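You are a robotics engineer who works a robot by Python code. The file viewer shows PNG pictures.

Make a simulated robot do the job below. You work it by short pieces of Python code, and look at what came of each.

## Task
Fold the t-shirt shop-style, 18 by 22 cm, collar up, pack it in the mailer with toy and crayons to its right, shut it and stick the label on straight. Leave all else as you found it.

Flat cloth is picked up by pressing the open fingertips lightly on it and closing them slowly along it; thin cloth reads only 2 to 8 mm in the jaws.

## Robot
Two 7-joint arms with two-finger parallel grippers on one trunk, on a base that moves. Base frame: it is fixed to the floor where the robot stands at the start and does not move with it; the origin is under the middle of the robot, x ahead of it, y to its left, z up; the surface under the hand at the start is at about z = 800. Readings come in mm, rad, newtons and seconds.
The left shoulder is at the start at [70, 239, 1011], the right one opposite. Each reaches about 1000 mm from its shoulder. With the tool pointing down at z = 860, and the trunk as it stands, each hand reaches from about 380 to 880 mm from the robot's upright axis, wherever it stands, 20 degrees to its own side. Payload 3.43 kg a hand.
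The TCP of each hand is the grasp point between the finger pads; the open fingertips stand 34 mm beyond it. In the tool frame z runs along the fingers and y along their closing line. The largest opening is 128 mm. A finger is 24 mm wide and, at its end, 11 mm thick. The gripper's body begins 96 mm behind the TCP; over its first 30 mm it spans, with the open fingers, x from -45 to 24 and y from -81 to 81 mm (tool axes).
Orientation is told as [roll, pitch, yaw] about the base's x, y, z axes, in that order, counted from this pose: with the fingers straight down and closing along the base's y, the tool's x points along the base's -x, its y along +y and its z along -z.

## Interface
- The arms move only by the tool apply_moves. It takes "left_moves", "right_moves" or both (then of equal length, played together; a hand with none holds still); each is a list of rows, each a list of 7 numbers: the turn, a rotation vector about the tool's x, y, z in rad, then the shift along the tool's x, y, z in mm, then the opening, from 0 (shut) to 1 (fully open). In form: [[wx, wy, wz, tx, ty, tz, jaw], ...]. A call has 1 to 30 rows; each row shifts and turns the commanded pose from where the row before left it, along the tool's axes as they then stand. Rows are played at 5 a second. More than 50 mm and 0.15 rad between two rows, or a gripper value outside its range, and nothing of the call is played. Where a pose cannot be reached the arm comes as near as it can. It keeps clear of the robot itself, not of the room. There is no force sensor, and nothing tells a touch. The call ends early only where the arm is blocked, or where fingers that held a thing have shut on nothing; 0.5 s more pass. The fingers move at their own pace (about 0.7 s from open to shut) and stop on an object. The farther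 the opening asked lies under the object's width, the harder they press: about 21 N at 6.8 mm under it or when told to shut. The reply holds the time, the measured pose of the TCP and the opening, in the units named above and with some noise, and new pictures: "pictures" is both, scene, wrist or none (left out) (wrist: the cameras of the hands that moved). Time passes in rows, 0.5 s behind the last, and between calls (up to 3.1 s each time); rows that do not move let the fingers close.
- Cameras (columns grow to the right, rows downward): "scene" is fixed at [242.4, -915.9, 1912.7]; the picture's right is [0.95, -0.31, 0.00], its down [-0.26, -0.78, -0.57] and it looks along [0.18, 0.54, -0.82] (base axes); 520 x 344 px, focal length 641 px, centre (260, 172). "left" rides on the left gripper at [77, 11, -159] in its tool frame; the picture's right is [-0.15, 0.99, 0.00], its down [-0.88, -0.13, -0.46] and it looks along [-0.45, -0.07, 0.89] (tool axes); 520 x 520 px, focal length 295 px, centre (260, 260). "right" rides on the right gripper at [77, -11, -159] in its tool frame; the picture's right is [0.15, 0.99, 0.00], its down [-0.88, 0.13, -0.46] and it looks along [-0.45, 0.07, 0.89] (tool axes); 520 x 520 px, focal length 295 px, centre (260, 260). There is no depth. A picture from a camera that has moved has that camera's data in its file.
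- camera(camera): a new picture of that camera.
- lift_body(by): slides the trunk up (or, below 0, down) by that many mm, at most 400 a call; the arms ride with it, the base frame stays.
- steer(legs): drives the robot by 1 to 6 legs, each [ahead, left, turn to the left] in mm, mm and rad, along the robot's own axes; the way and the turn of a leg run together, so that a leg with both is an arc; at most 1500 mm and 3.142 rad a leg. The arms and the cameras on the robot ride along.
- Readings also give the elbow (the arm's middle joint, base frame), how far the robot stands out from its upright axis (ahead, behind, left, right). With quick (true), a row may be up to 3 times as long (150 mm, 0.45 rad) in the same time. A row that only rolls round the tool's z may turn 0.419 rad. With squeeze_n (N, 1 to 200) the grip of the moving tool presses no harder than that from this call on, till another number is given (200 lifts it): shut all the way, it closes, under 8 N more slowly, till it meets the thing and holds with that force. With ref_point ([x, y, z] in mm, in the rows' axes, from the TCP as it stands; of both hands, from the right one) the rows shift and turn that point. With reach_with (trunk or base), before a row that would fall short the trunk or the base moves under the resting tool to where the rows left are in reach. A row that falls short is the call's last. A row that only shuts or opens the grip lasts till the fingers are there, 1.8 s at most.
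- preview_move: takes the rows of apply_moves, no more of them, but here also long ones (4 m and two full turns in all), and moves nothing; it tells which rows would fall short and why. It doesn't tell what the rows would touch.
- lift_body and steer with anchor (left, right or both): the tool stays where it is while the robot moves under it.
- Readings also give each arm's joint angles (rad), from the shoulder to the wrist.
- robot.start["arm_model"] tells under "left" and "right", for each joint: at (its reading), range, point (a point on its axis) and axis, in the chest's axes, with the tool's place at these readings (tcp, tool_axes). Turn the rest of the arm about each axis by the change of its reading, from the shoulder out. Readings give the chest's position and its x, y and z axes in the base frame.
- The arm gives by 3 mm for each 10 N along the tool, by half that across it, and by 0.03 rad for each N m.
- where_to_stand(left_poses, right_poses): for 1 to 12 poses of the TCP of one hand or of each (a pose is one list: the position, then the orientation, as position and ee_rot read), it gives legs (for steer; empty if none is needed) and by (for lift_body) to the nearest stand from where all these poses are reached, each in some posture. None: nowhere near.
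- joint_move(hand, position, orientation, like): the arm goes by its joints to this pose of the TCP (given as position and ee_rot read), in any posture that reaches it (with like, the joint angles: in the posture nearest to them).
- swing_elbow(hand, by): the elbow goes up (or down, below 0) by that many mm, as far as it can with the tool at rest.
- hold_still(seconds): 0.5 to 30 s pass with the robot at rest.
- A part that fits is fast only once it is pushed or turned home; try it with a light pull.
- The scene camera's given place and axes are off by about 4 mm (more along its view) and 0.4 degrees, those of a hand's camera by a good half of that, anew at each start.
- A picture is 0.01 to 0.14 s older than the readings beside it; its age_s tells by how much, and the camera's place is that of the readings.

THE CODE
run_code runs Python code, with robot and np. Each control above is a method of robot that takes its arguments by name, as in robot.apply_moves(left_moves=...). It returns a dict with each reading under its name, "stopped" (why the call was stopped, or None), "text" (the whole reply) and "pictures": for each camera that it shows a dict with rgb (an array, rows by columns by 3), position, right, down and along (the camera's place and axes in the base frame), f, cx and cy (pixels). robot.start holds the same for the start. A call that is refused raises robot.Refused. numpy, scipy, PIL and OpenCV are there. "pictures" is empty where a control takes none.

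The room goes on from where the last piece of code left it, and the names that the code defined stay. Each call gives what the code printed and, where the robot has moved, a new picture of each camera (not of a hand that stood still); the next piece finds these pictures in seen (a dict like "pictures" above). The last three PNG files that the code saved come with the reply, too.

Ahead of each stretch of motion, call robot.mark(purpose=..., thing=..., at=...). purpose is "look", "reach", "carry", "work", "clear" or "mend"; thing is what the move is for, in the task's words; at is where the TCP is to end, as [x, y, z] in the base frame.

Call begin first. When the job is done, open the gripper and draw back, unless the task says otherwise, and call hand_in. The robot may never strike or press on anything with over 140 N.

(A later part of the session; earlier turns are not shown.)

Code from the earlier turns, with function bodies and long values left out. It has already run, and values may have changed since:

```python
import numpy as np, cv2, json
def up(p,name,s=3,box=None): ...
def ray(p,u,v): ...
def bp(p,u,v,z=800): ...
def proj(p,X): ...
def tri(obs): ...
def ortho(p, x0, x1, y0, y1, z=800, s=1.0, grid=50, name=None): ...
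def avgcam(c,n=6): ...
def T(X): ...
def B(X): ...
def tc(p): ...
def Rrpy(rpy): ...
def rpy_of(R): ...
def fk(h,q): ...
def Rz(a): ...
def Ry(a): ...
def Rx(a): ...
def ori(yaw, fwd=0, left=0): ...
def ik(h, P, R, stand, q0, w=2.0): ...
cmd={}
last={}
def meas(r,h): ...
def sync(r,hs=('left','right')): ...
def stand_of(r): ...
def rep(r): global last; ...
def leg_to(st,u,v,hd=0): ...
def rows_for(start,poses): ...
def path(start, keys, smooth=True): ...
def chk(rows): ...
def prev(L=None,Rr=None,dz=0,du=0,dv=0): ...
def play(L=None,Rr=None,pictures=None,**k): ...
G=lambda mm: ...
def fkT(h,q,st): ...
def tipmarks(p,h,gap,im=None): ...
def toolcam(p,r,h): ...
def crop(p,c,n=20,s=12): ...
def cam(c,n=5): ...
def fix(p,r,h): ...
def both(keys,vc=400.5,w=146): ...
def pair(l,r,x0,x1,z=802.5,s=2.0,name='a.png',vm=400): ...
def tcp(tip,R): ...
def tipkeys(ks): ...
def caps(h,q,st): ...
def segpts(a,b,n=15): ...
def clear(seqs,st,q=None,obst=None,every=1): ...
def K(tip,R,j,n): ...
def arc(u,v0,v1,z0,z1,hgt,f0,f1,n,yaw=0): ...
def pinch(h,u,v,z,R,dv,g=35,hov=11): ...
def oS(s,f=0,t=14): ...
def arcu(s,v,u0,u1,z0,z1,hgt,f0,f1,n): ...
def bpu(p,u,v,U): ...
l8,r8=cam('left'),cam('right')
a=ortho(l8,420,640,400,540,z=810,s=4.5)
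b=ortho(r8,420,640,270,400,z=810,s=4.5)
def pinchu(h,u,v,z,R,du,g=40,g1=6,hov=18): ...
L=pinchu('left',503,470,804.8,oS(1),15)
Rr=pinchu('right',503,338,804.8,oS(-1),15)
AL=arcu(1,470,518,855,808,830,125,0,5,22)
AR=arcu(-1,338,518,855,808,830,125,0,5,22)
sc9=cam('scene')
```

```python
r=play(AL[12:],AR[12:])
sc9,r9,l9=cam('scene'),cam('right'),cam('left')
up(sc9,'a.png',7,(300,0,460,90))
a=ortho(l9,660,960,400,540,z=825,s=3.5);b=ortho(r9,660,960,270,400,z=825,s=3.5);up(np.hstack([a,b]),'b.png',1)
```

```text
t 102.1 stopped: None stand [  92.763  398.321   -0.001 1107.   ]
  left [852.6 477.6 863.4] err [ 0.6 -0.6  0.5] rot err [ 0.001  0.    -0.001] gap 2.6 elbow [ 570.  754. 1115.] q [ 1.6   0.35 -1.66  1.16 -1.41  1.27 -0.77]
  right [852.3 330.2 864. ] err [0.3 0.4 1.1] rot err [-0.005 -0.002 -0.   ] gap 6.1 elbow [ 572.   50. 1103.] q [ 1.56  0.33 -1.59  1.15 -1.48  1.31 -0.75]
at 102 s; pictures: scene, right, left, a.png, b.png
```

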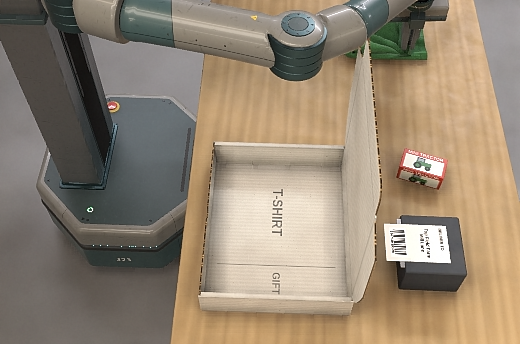

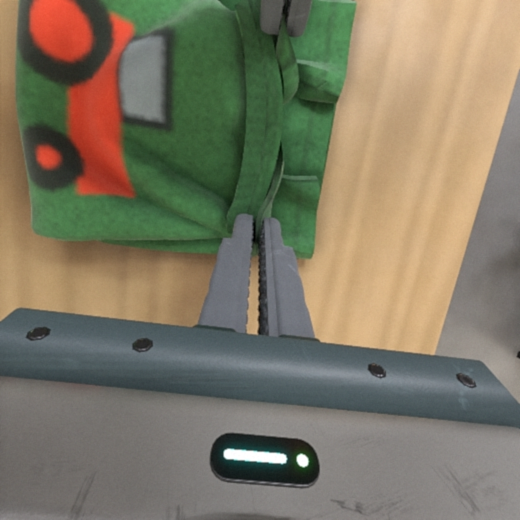

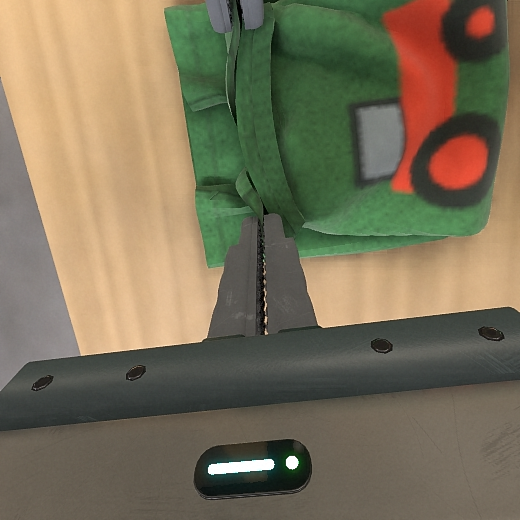

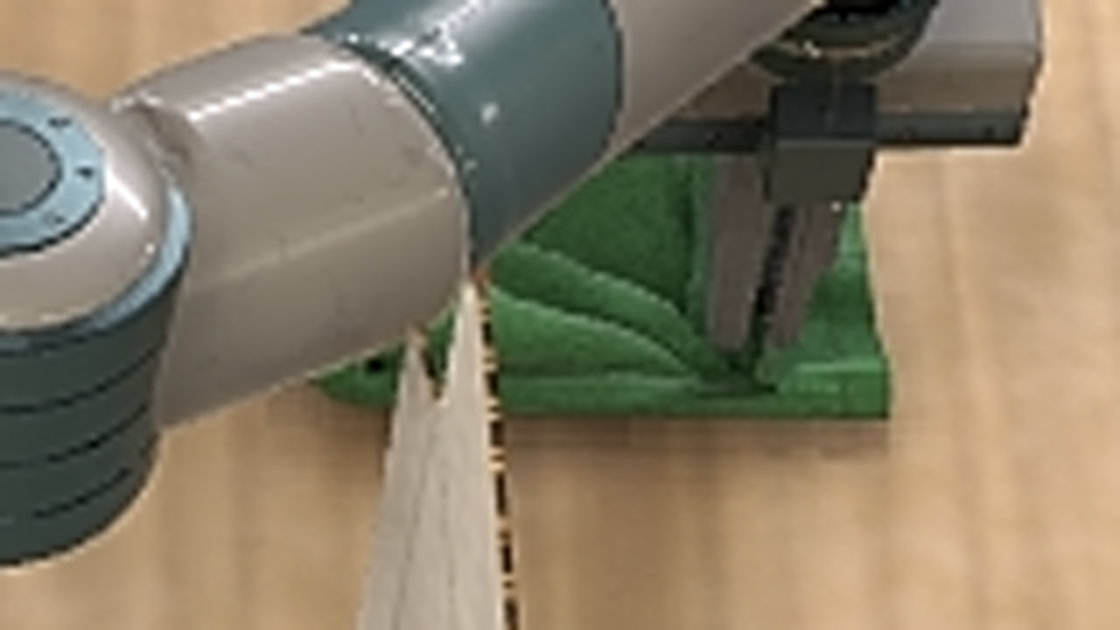

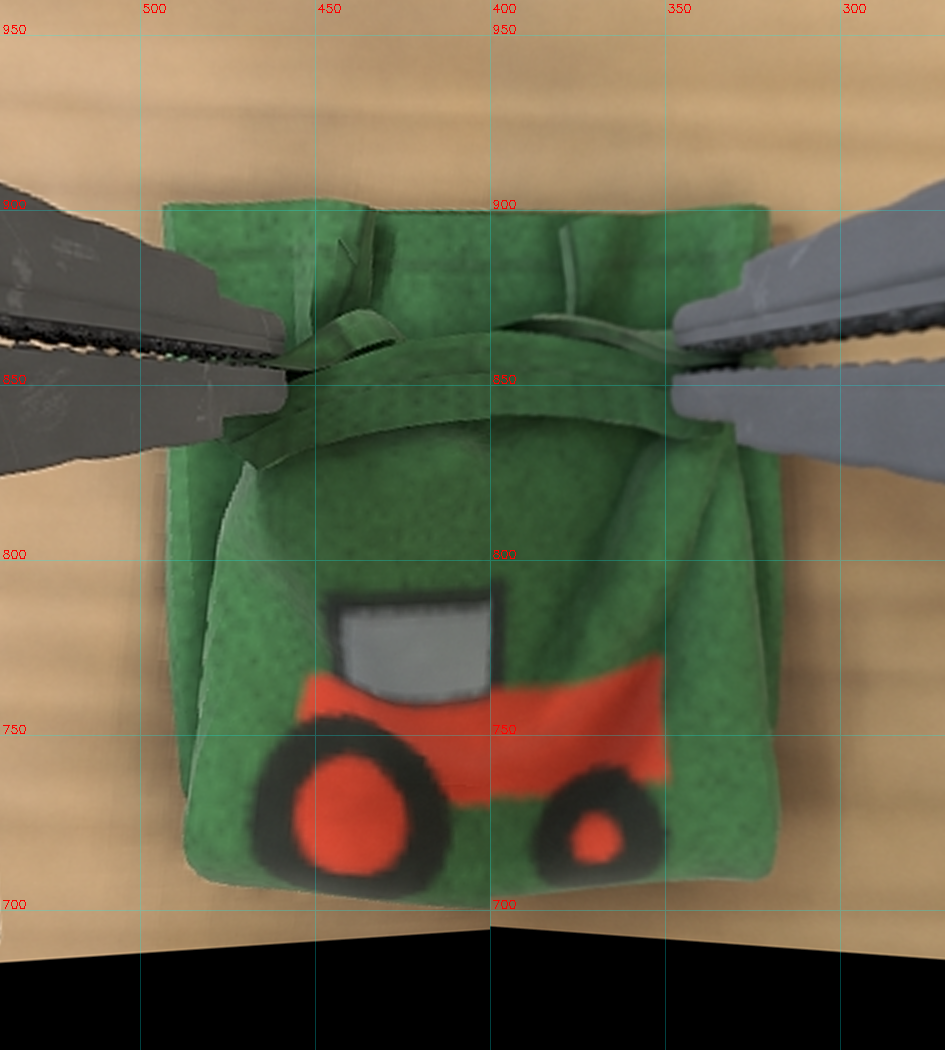

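```python
def rel(h,s,v): return path(cmd[h],[K((868,v,829),oS(s,6),G(24),3),K((915,v+2*s,826),oS(s,12),G(24),6),K((922,v+6*s,885),oS(s,14),G(30),4)])
L=rel('left',1,470);Rr=rel('right',-1,338)
prev(L,Rr);q=clear({'left':L,'right':Rr},stand_of(last),every=4)
robot.mark(purpose='clear',thing='t-shirt collar (stroke flat)',at=B(L[-1][0]).tolist())
r=play(L,Rr)
sc9,r9,l9=cam('scene'),cam('right'),cam('left')
up(sc9,'a.png',7,(300,0,460,90))
a=ortho(l9,660,960,400,540,z=822,s=3.5);b=ortho(r9,660,960,270,400,z=822,s=3.5);up(np.hstack([a,b]),'b.png',1)
```

```text
{'left_moves': (13, (np.float64(20.9), np.float64(0.017))), 'right_moves': (13, (np.float64(20.9), np.float64(0.017)))} every row is in reach
0 arms 27.0 ('cam', 'cam') obst 24.0 ('right', 'fore') ik [0. 0.] elb [ 575.  751. 1111.] [ 576.   55. 1100.]
4 arms 27.0 ('cam', 'cam') obst 28.0 ('right', 'fore') ik [0. 0.] elb [ 578.  739. 1109.] [ 579.   67. 1098.]
8 arms 29.0 ('cam', 'cam') obst 33.0 ('right', 'fore') ik [0. 0.] elb [ 580.  727. 1105.] [ 581.   80. 1095.]
12 arms 36.0 ('cam', 'cam') obst 30.0 ('right', 'fore') ik [0. 0.] elb [ 578.  732. 1137.] [ 580.   75. 1127.]
t 106.0 stopped: None stand [  93.079  398.33    -0.001 1107.   ]
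  left [914.2 484.4 917.1] err [0.4 0.4 0.1] rot err [ 0.    -0.002 -0.005] gap 30.1 elbow [ 575.  736. 1139.] q [ 1.65  0.3  -1.63  1.02 -1.47  1.23 -0.84]
  right [914.  323.8 918.4] err [ 0.2 -0.2  1.4] rot err [-0.    -0.002  0.002] gap 30.1 elbow [ 577.   70. 1129.] q [ 1.62  0.28 -1.56  1.01 -1.53  1.26 -0.82]
at 106 s; pictures: scene, right, left, a.png, b.png
```

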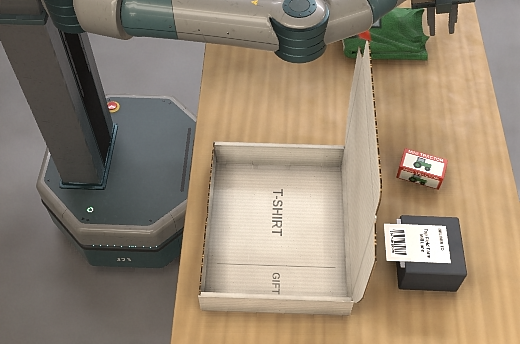

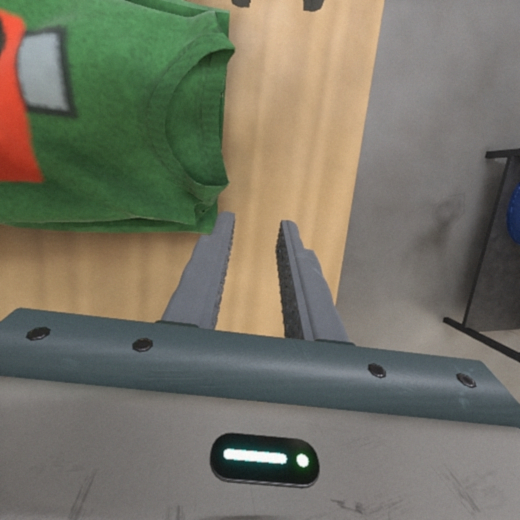

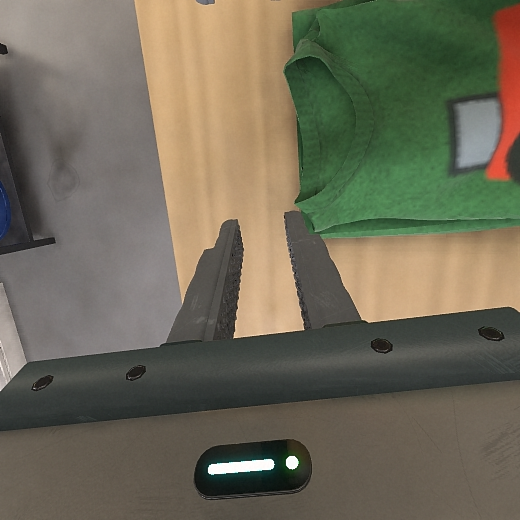

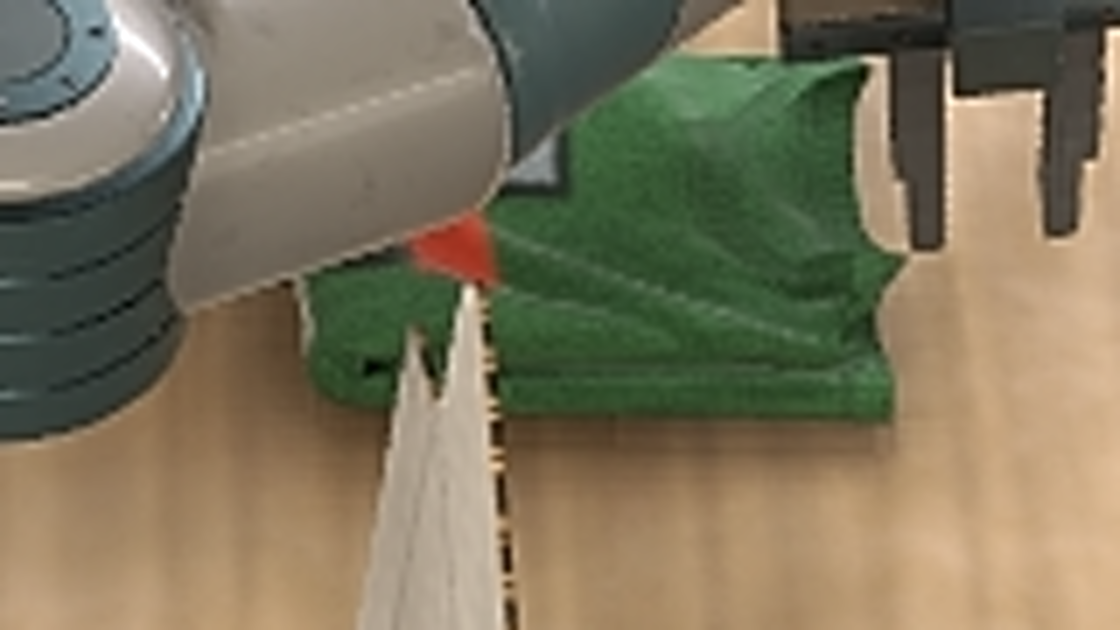

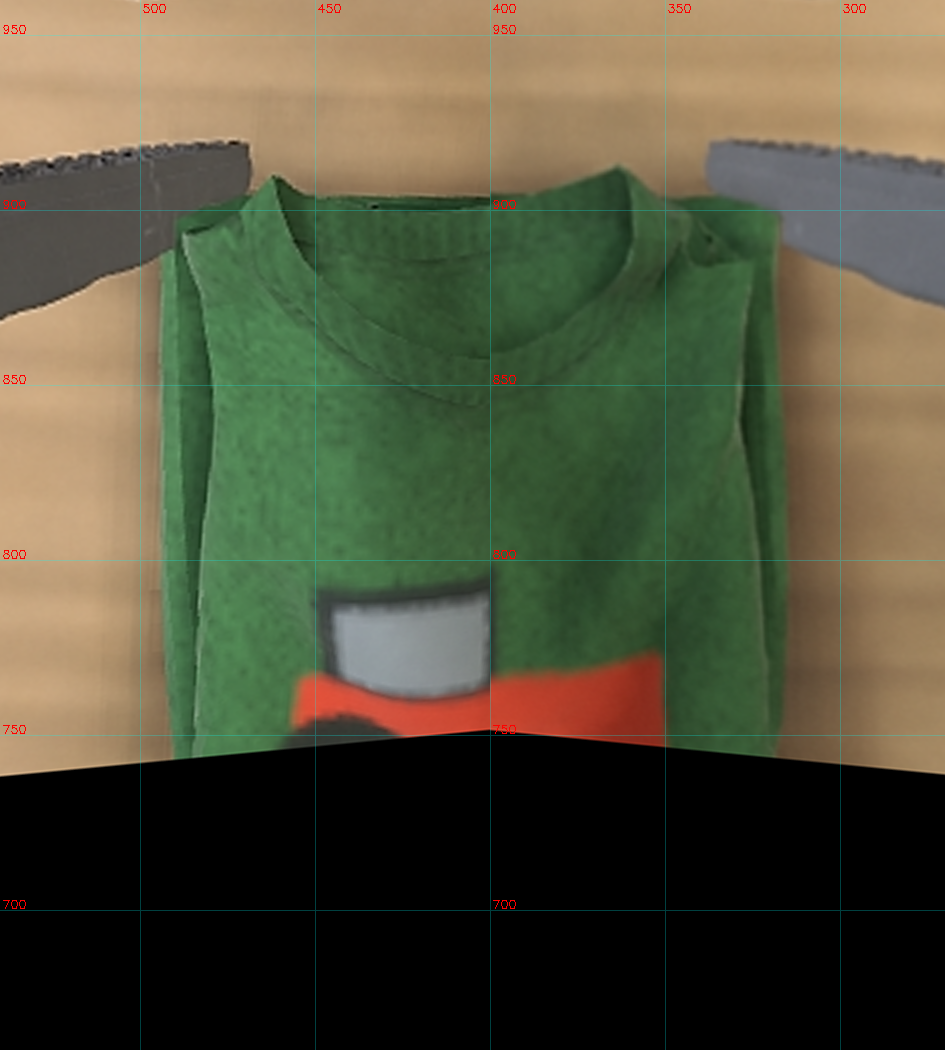

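```python
up(np.hstack([l9['rgb'][0:260,260:520],r9['rgb'][0:260,0:260]]),'a.png',3)
print('window corner',tri([(l9,449,101),(r9,76,115),(sc9,300+567/7,192/7)]))
print('window corner L',tri([(l9,451,175),(r9,66,28)]))
print('neck R',tri([(l9,284,70),(r9,228,184),(sc9,300+910/7,258/7)]))
print('neck L',tri([(l9,295,203),(r9,235,50),(sc9,300+870/7,63/7)]))
print('fold apex R side',[bp(sc9,300+308/7,350/7,z) for z in (815,825)],[bp(sc9,300+298/7,285/7,z) for z in (815,825)])
print('hem R',bp(sc9,300+893/7,415/7,804))
```

```text
window corner (array([797.65 , 399.157, 827.537]), [array([-3.7,  1.1]), array([-1.8,  1.1]), array([-0.4, -0.4])])
window corner L (array([796.934, 449.209, 839.422]), [array([-3.3,  0.2]), array([-3.7, -1.2])])
neck R (array([909.864, 361.389, 834.922]), [array([-0.8,  0.6]), array([0.5, 0.8]), array([-0.5, -0.1])])
neck L (array([908.491, 460.582, 832.883]), [array([-1.5, -0.3]), array([-0.7, -0.7]), array([-0.3,  0. ])])
fold apex R side [array([707.347, 331.586, 815.   ]), array([705.822, 321.473, 825.   ])] [array([705.284, 362.769, 815.   ]), array([703.777, 352.372, 825.   ])]
hem R [906.673 317.732 804.   ]
at 106 s; pictures: a.png
```

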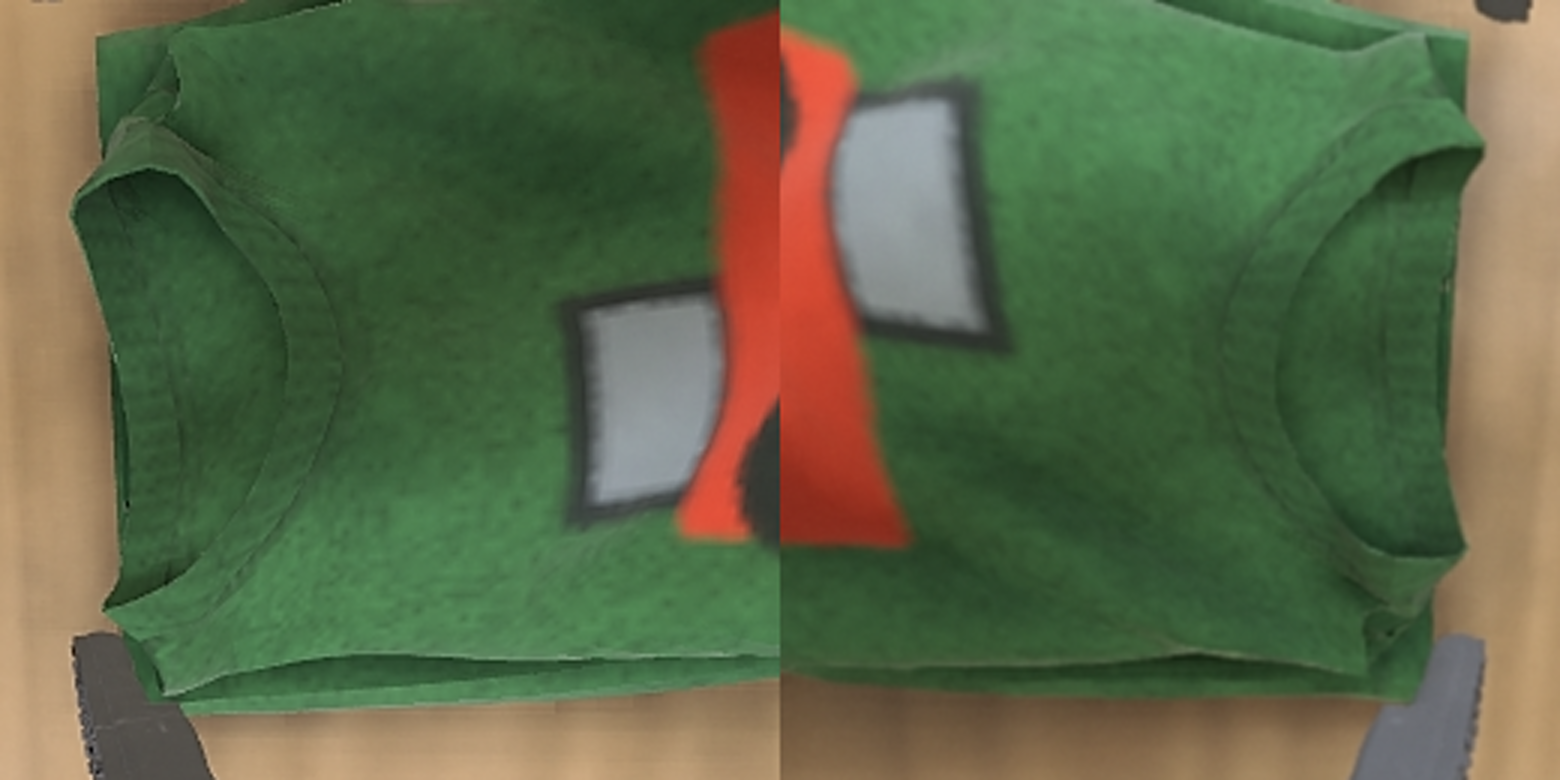

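```python
def ap(h,s,v): return path(cmd[h],[K((852,v,868),oS(s,3,15),G(56),5),K((842,v,826),oS(s,0,15),None,4),K((848,v,822),oS(s,0,15),None,2),K((867,v,820),oS(s,0,15),None,4)])
L=ap('left',1,466);Rr=ap('right',-1,342)
prev(L,Rr);q=clear({'left':L,'right':Rr},stand_of(last),every=3)
```

```text
{'left_moves': (15, (np.float64(18.2), np.float64(0.039))), 'right_moves': (15, (np.float64(18.2), np.float64(0.039)))} every row is in reach
0 arms 32.0 ('cam', 'cam') obst 27.0 ('right', 'fore') ik [0. 0.] elb [ 577.  740. 1137.] [ 578.   66. 1127.]
3 arms 26.0 ('cam', 'cam') obst 24.0 ('right', 'fore') ik [0. 0.] elb [ 574.  751. 1132.] [ 576.   55. 1121.]
6 arms 27.0 ('cam', 'cam') obst 25.0 ('right', 'fore') ik [0. 0.] elb [ 576.  749. 1116.] [ 577.   58. 1106.]
9 arms 27.0 ('cam', 'cam') obst 27.0 ('right', 'fore') ik [0. 0.] elb [ 577.  743. 1103.] [ 578.   64. 1093.]
12 arms 27.0 ('cam', 'cam') obst 31.0 ('right', 'fore') ik [0. 0.] elb [ 580.  730. 1100.] [ 581.   77. 1091.]
14 arms 27.0 ('cam', 'cam') obst 37.0 ('right', 'fore') ik [0. 0.] elb [ 582.  718. 1099.] [ 583.   89. 1090.]
at 106 s; pictures: scene
```

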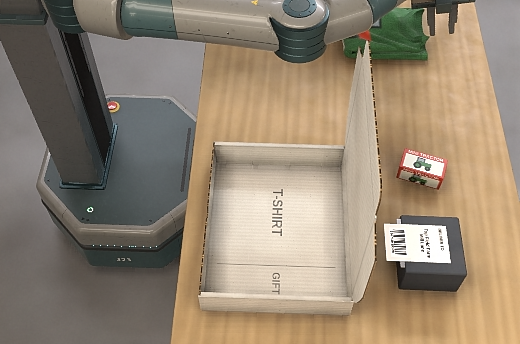

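```python
robot.mark(purpose='reach',thing='folded t-shirt (ease to length, then grip)',at=B(L[-1][0]).tolist())
r=play(L,Rr)
sc10,r10,l10=cam('scene'),cam('right'),cam('left')
up(sc10,'a.png',7,(300,0,460,90))
a=ortho(l10,660,960,400,540,z=822,s=3.5);b=ortho(r10,660,960,270,400,z=822,s=3.5);up(np.hstack([a,b]),'b.png',1)
```

```text
t 109.8 stopped: None stand [  92.951  398.389   -0.001 1106.2  ]
  left [866.8 475.3 853. ] err [-0.2  0.5  0.2] rot err [-0.005 -0.005 -0.002] gap 56.3 elbow [ 578.  724. 1103.] q [ 1.57  0.28 -1.64  0.96 -1.33  1.34 -0.92]
  right [866.8 332.4 854.5] err [-0.2 -0.8  1.7] rot err [-0.004 -0.002 -0.   ] gap 56.3 elbow [ 580.   84. 1096.] q [ 1.55  0.25 -1.58  0.94 -1.38  1.38 -0.91]
at 110 s; pictures: scene, right, left, a.png, b.png
```

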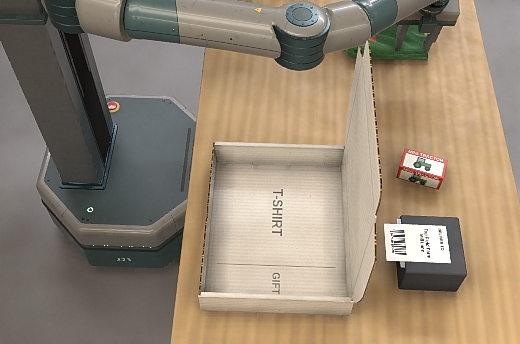

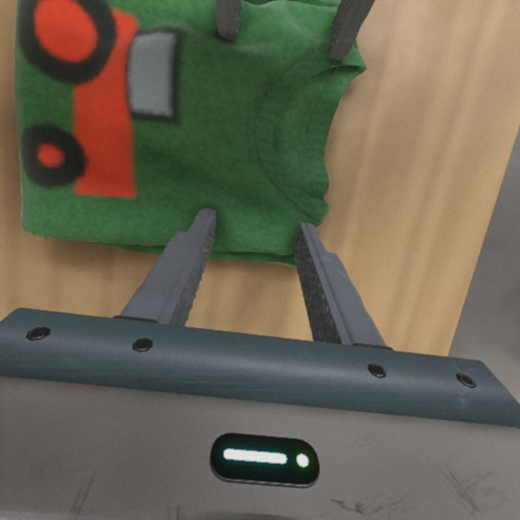

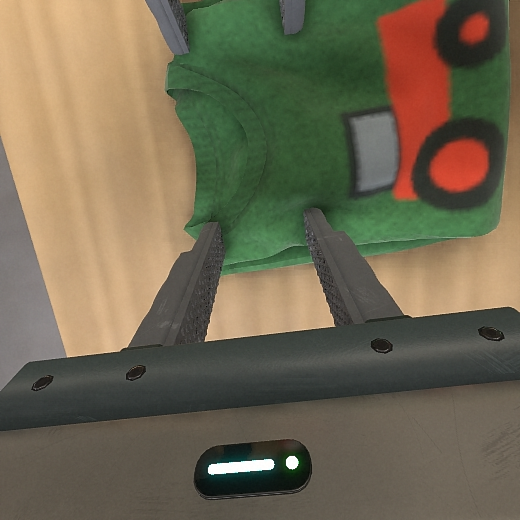

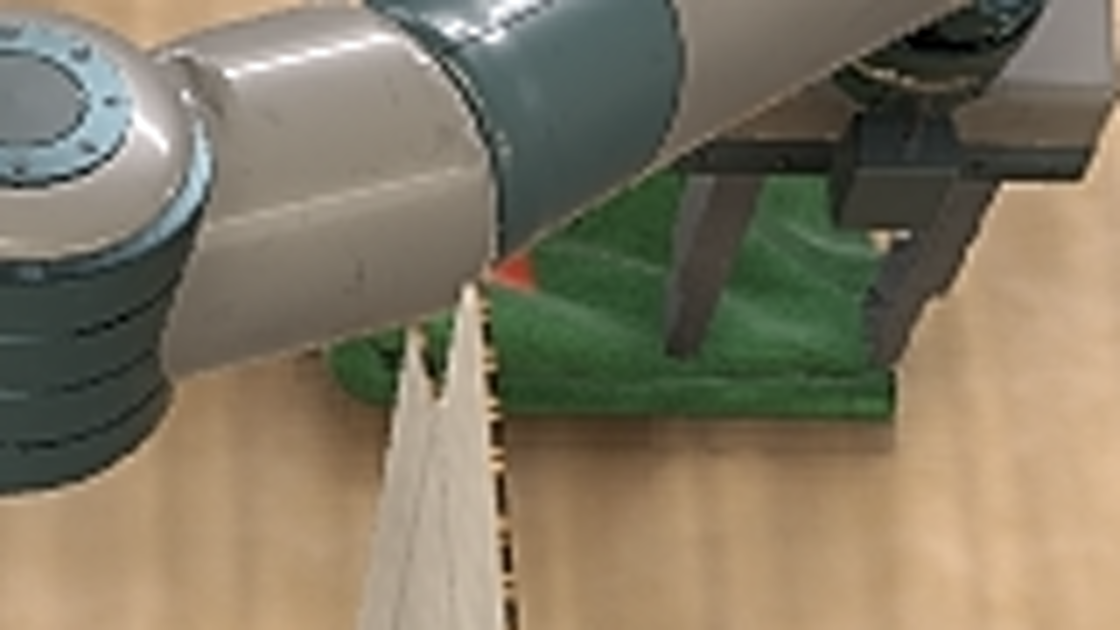

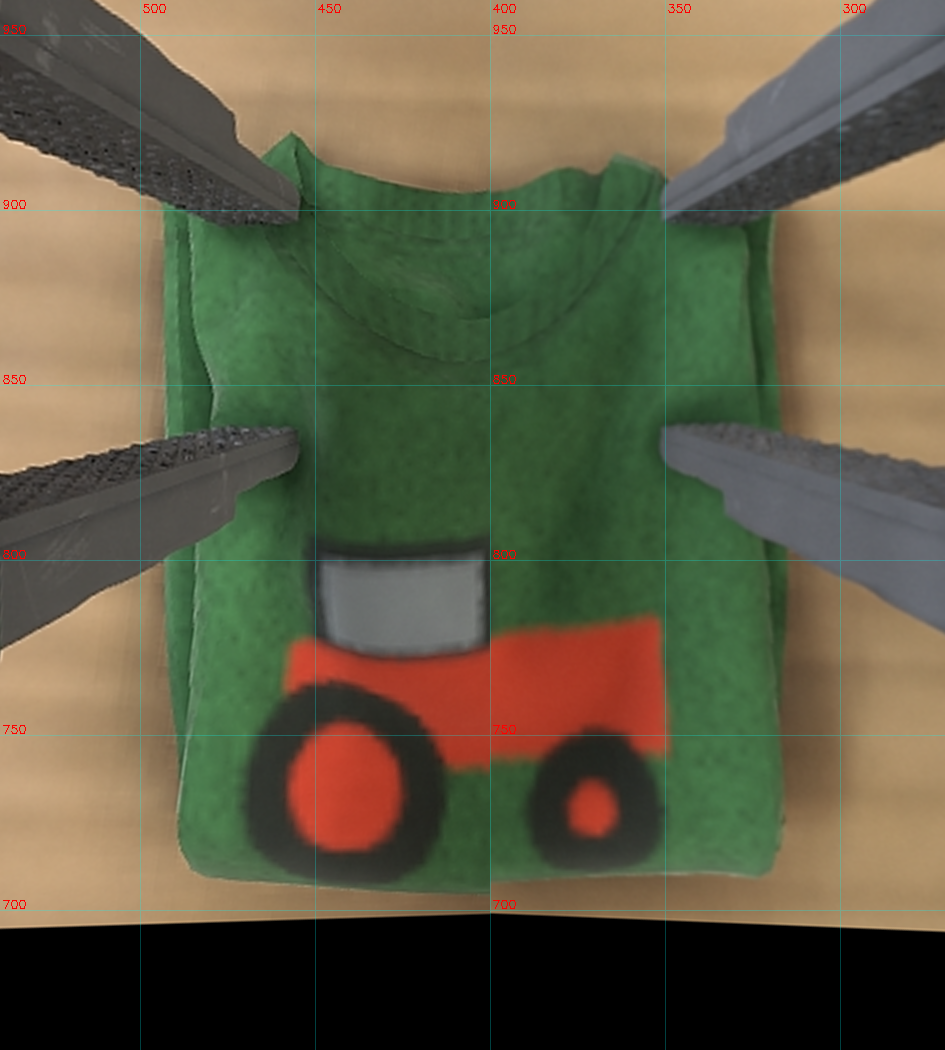

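```python
def pp(h,s,v,z):
    R=oS(s,0,15)
    return path(cmd[h],[K((866,v,z),R,None,4),K((866,v,z),R,None,1)])+[(tcp((866-21*k/8,v,z),R),R,G(56-(56-12)*k/8)) for k in range(1,9)]+[(tcp((845,v,z),R),R,0)]
L=pp('left',1,466,807.5);Rr=pp('right',-1,342,806.8)
robot.mark(purpose='work',thing='folded t-shirt (pinch all layers)',at=B(L[-1][0]).tolist())
r=play(L,Rr)
sc10=cam('scene');up(sc10,'a.png',7,(300,0,460,90))
```

```text
t 113.4 stopped: None stand [  91.814  398.297   -0.001 1106.3  ]
  left [845.5 474.8 843.6] err [0.5 0.  3.3] rot err [-0.003 -0.009  0.001] gap 8.3 elbow [ 574.  745. 1100.] q [ 1.56  0.33 -1.65  1.09 -1.35  1.3  -0.84]
  right [845.2 332.8 843.5] err [ 0.2 -0.4  3.9] rot err [ 0.002 -0.005  0.002] gap 8.6 elbow [ 574.   61. 1089.] q [ 1.53  0.3  -1.58  1.07 -1.4   1.34 -0.83]
at 113 s; pictures: scene, right, left, a.png
```

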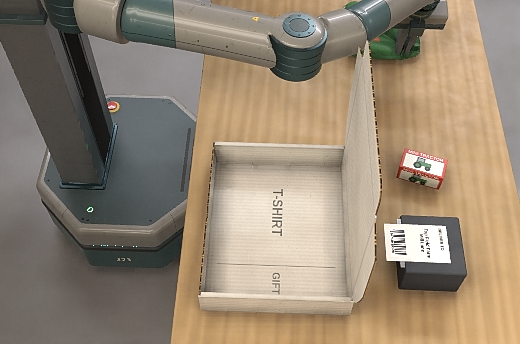

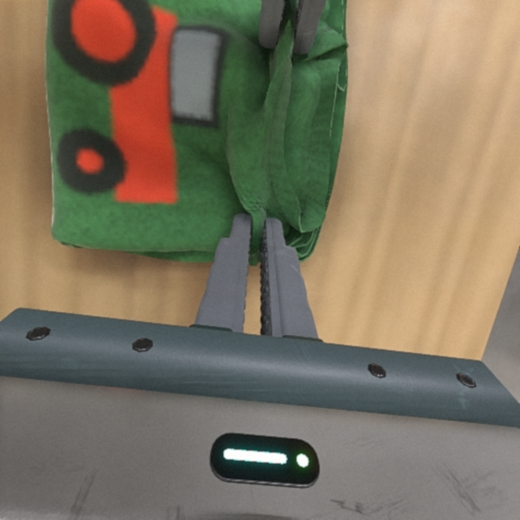

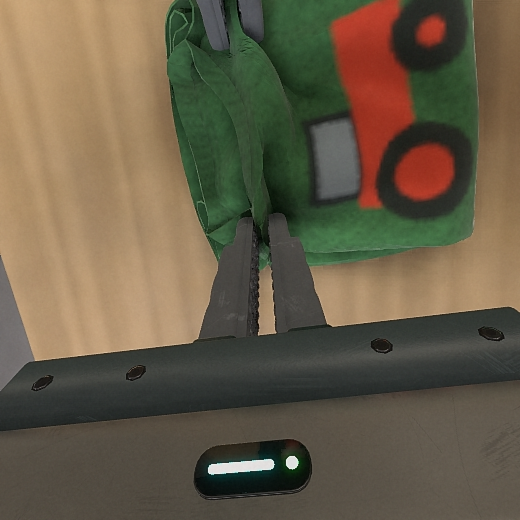

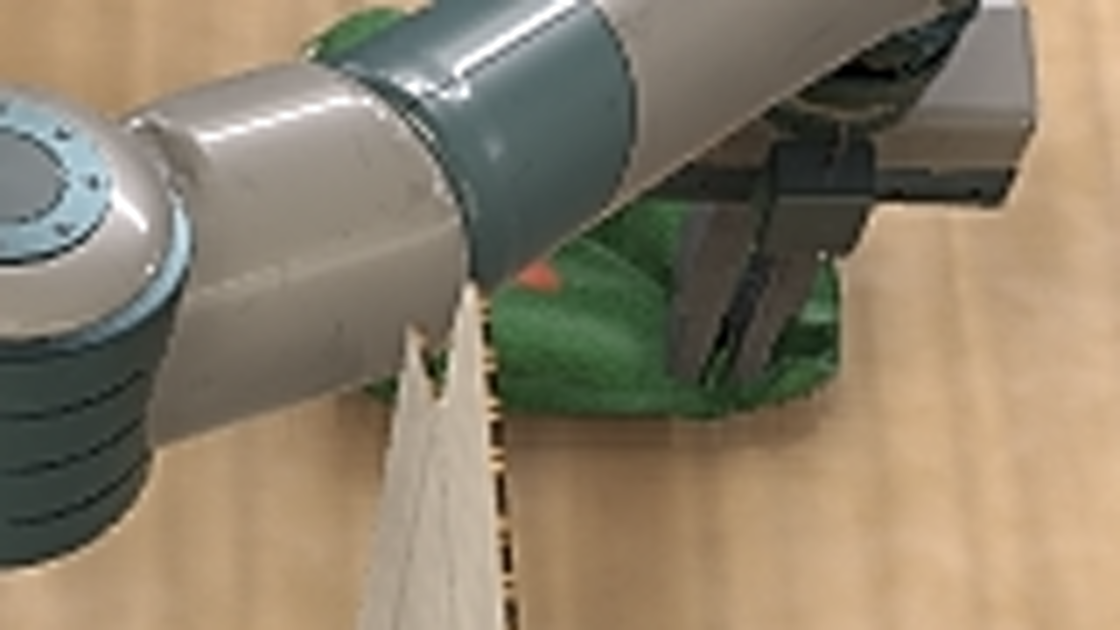

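```python
l10,r10=cam('left'),cam('right')
a=ortho(l10,660,960,400,540,z=818,s=3.5);b=ortho(r10,660,960,270,400,z=818,s=3.5);up(np.hstack([a,b]),'b.png',1)
L=path(cmd['left'],[K((838,466,850),oS(1,3,15),0,5)]);Rr=path(cmd['right'],[K((838,342,850),oS(-1,3,15),0,5)])
robot.mark(purpose='carry',thing='folded t-shirt',at=B(L[-1][0]).tolist())
r=play(L,Rr)
sc10=cam('scene');up(sc10,'a.png',7,(300,0,460,90))
```

```text
t 114.9 stopped: None stand [  93.079  398.33    -0.001 1106.2  ]
  left [836.4 474.8 882.7] err [ 0.2  0.  -0.1] rot err [-0.    -0.002  0.002] gap 7.7 elbow [ 568.  764. 1124.] q [ 1.62  0.37 -1.64  1.21 -1.38  1.3  -0.75]
  right [836.5 332.4 884.1] err [ 0.3 -0.8  1.3] rot err [-0.002  0.    -0.002] gap 7.7 elbow [ 570.   42. 1114.] q [ 1.59  0.35 -1.58  1.2  -1.42  1.35 -0.73]
at 115 s; pictures: scene, right, left, b.png, a.png
```

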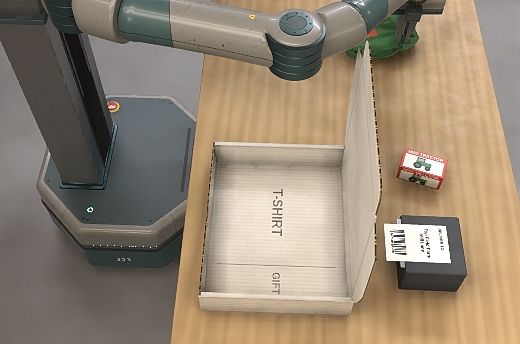

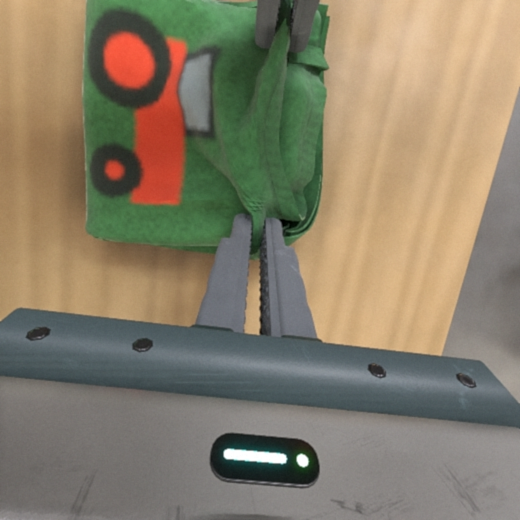

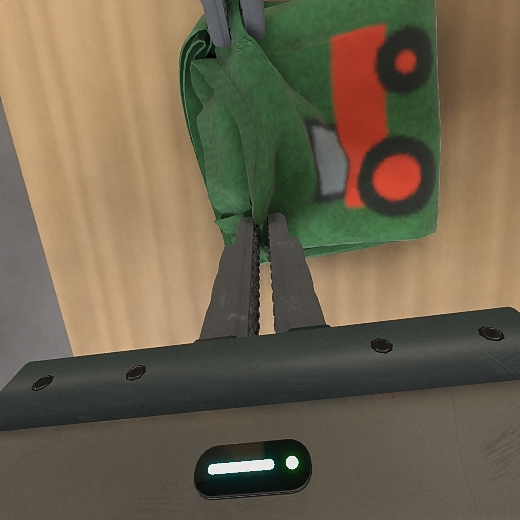

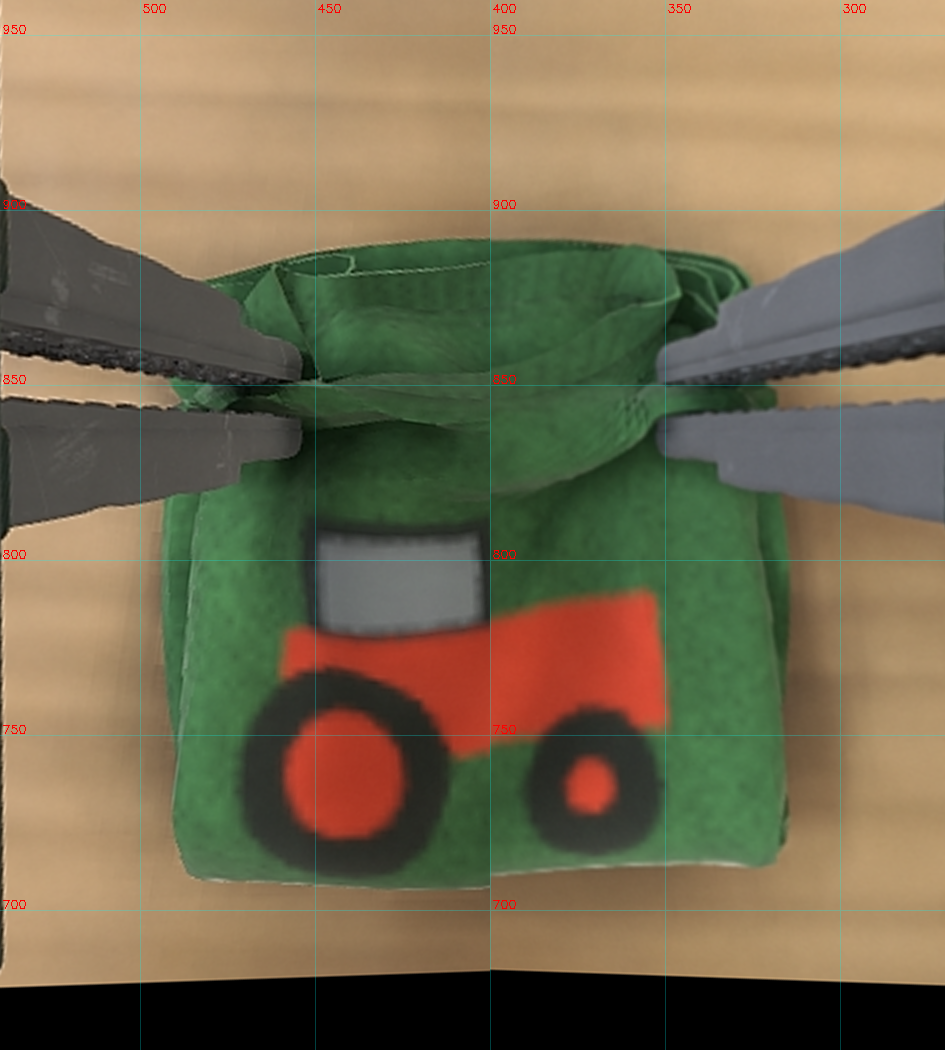

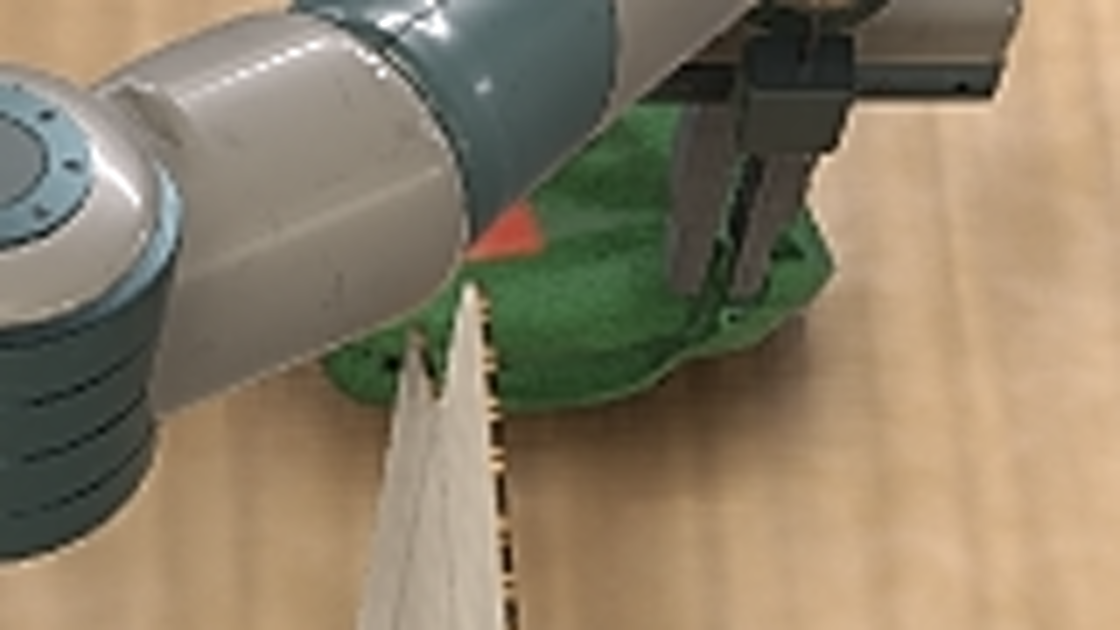

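```python
l11,r11=cam('left'),cam('right')
up(np.hstack([l11['rgb'][0:290,160:320],r11['rgb'][0:290,200:360]]),'a.png',5)
```

```text
at 115 s; pictures: a.png
```

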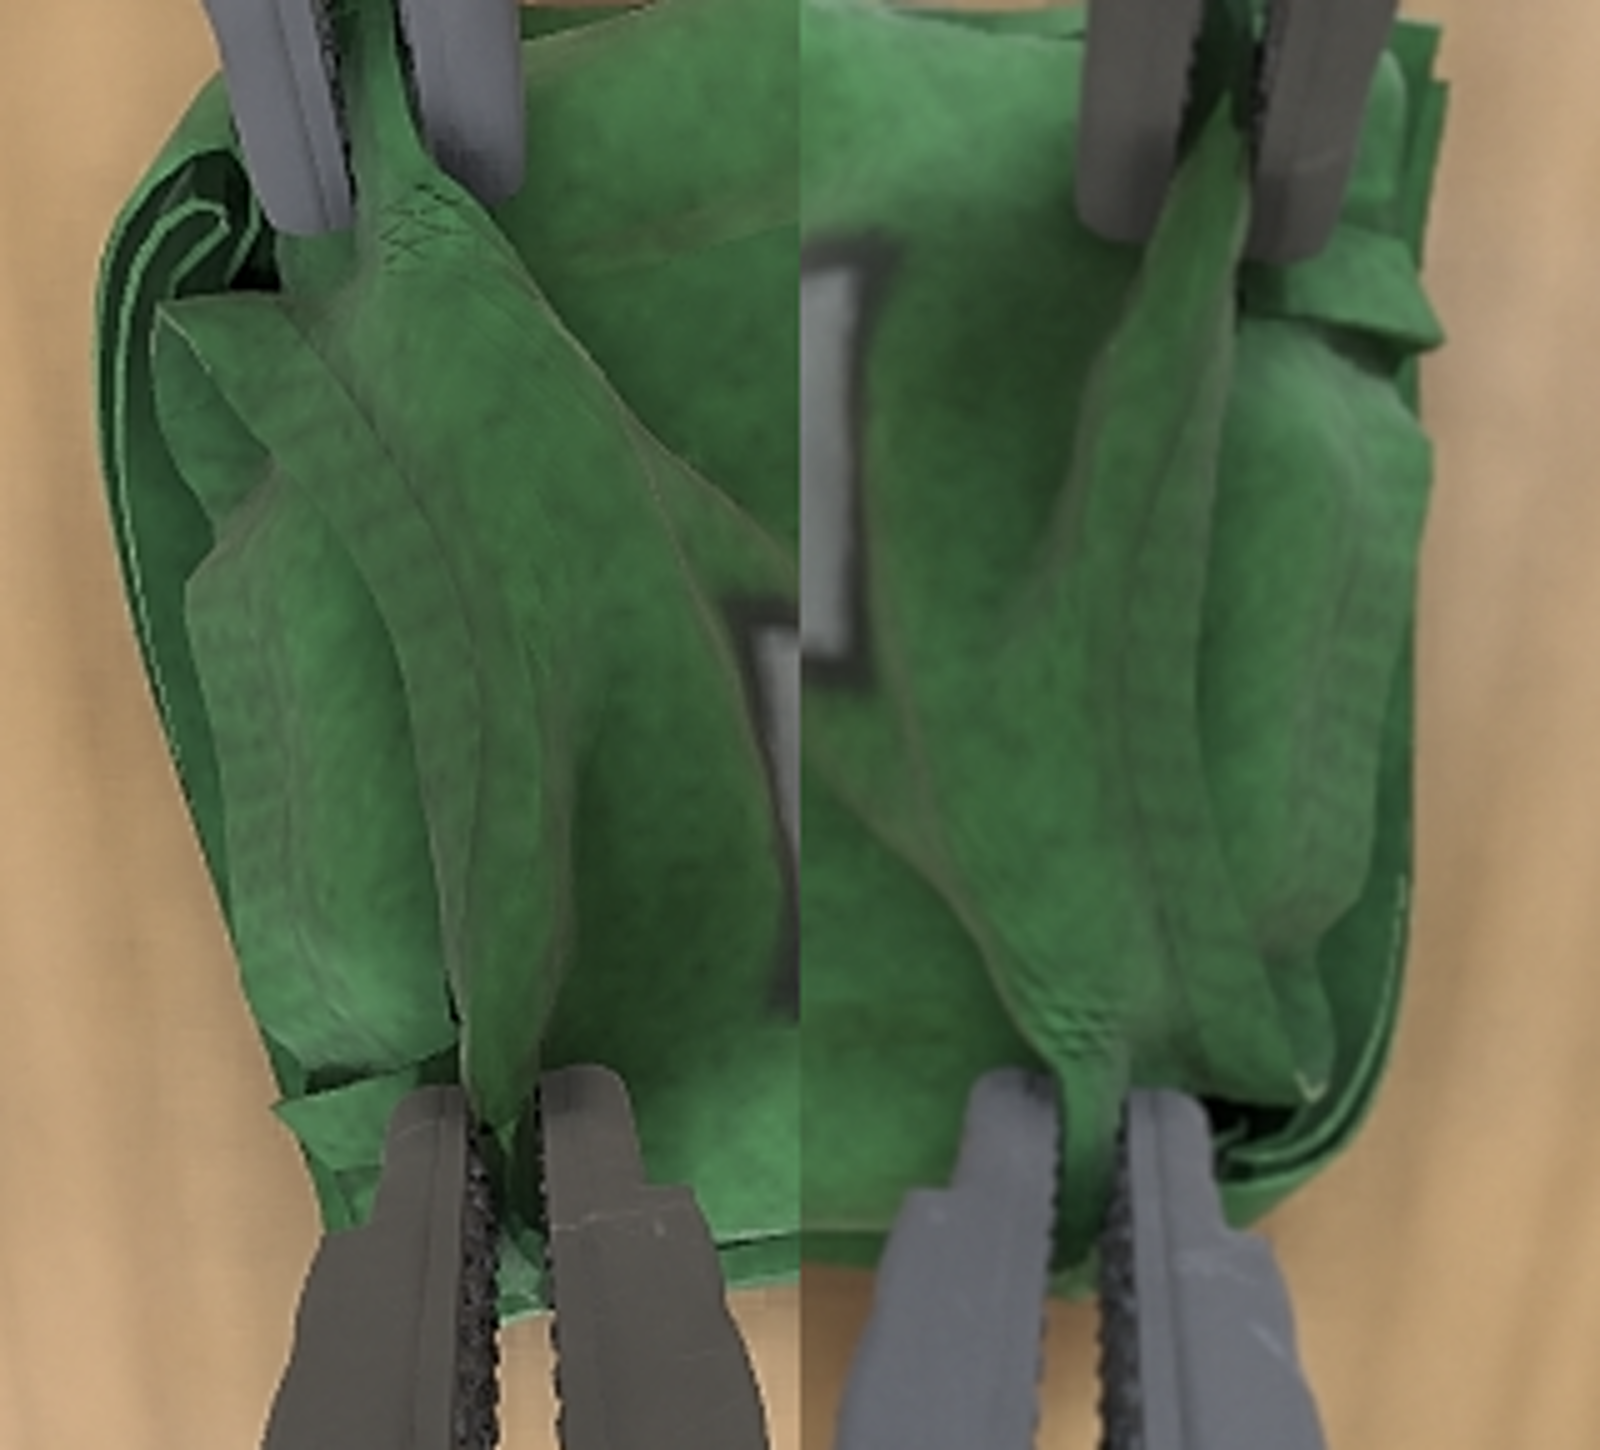

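```python
L=path(cmd['left'],[K((800,466,915),oS(1,8,15),0,6)]);Rr=path(cmd['right'],[K((800,342,915),oS(-1,8,15),0,6)])
r=play(L,Rr)
sc10=cam('scene');up(sc10,'a.png',7,(300,0,460,90))
l12,r12=cam('left'),cam('right')
up(np.hstack([l12['rgb'][0:290,160:380],r12['rgb'][0:290,140:360]]),'b.png',4)
```

```text
t 116.9 stopped: None stand [  92.763  398.321   -0.001 1106.9  ]
  left [795.7 474.7 947. ] err [ 0.4  0.  -0.5] rot err [ 0.002  0.004 -0.004] gap 7.7 elbow [ 550.  801. 1169.] q [ 1.73  0.47 -1.65  1.48 -1.41  1.29 -0.56]
  right [795.3 332.5 948.2] err [ 0.  -0.8  0.7] rot err [-0.002  0.004 -0.001] gap 7.7 elbow [ 554.    3. 1152.] q [ 1.68  0.45 -1.56  1.47 -1.46  1.34 -0.53]
at 117 s; pictures: scene, right, left, a.png, b.png
```

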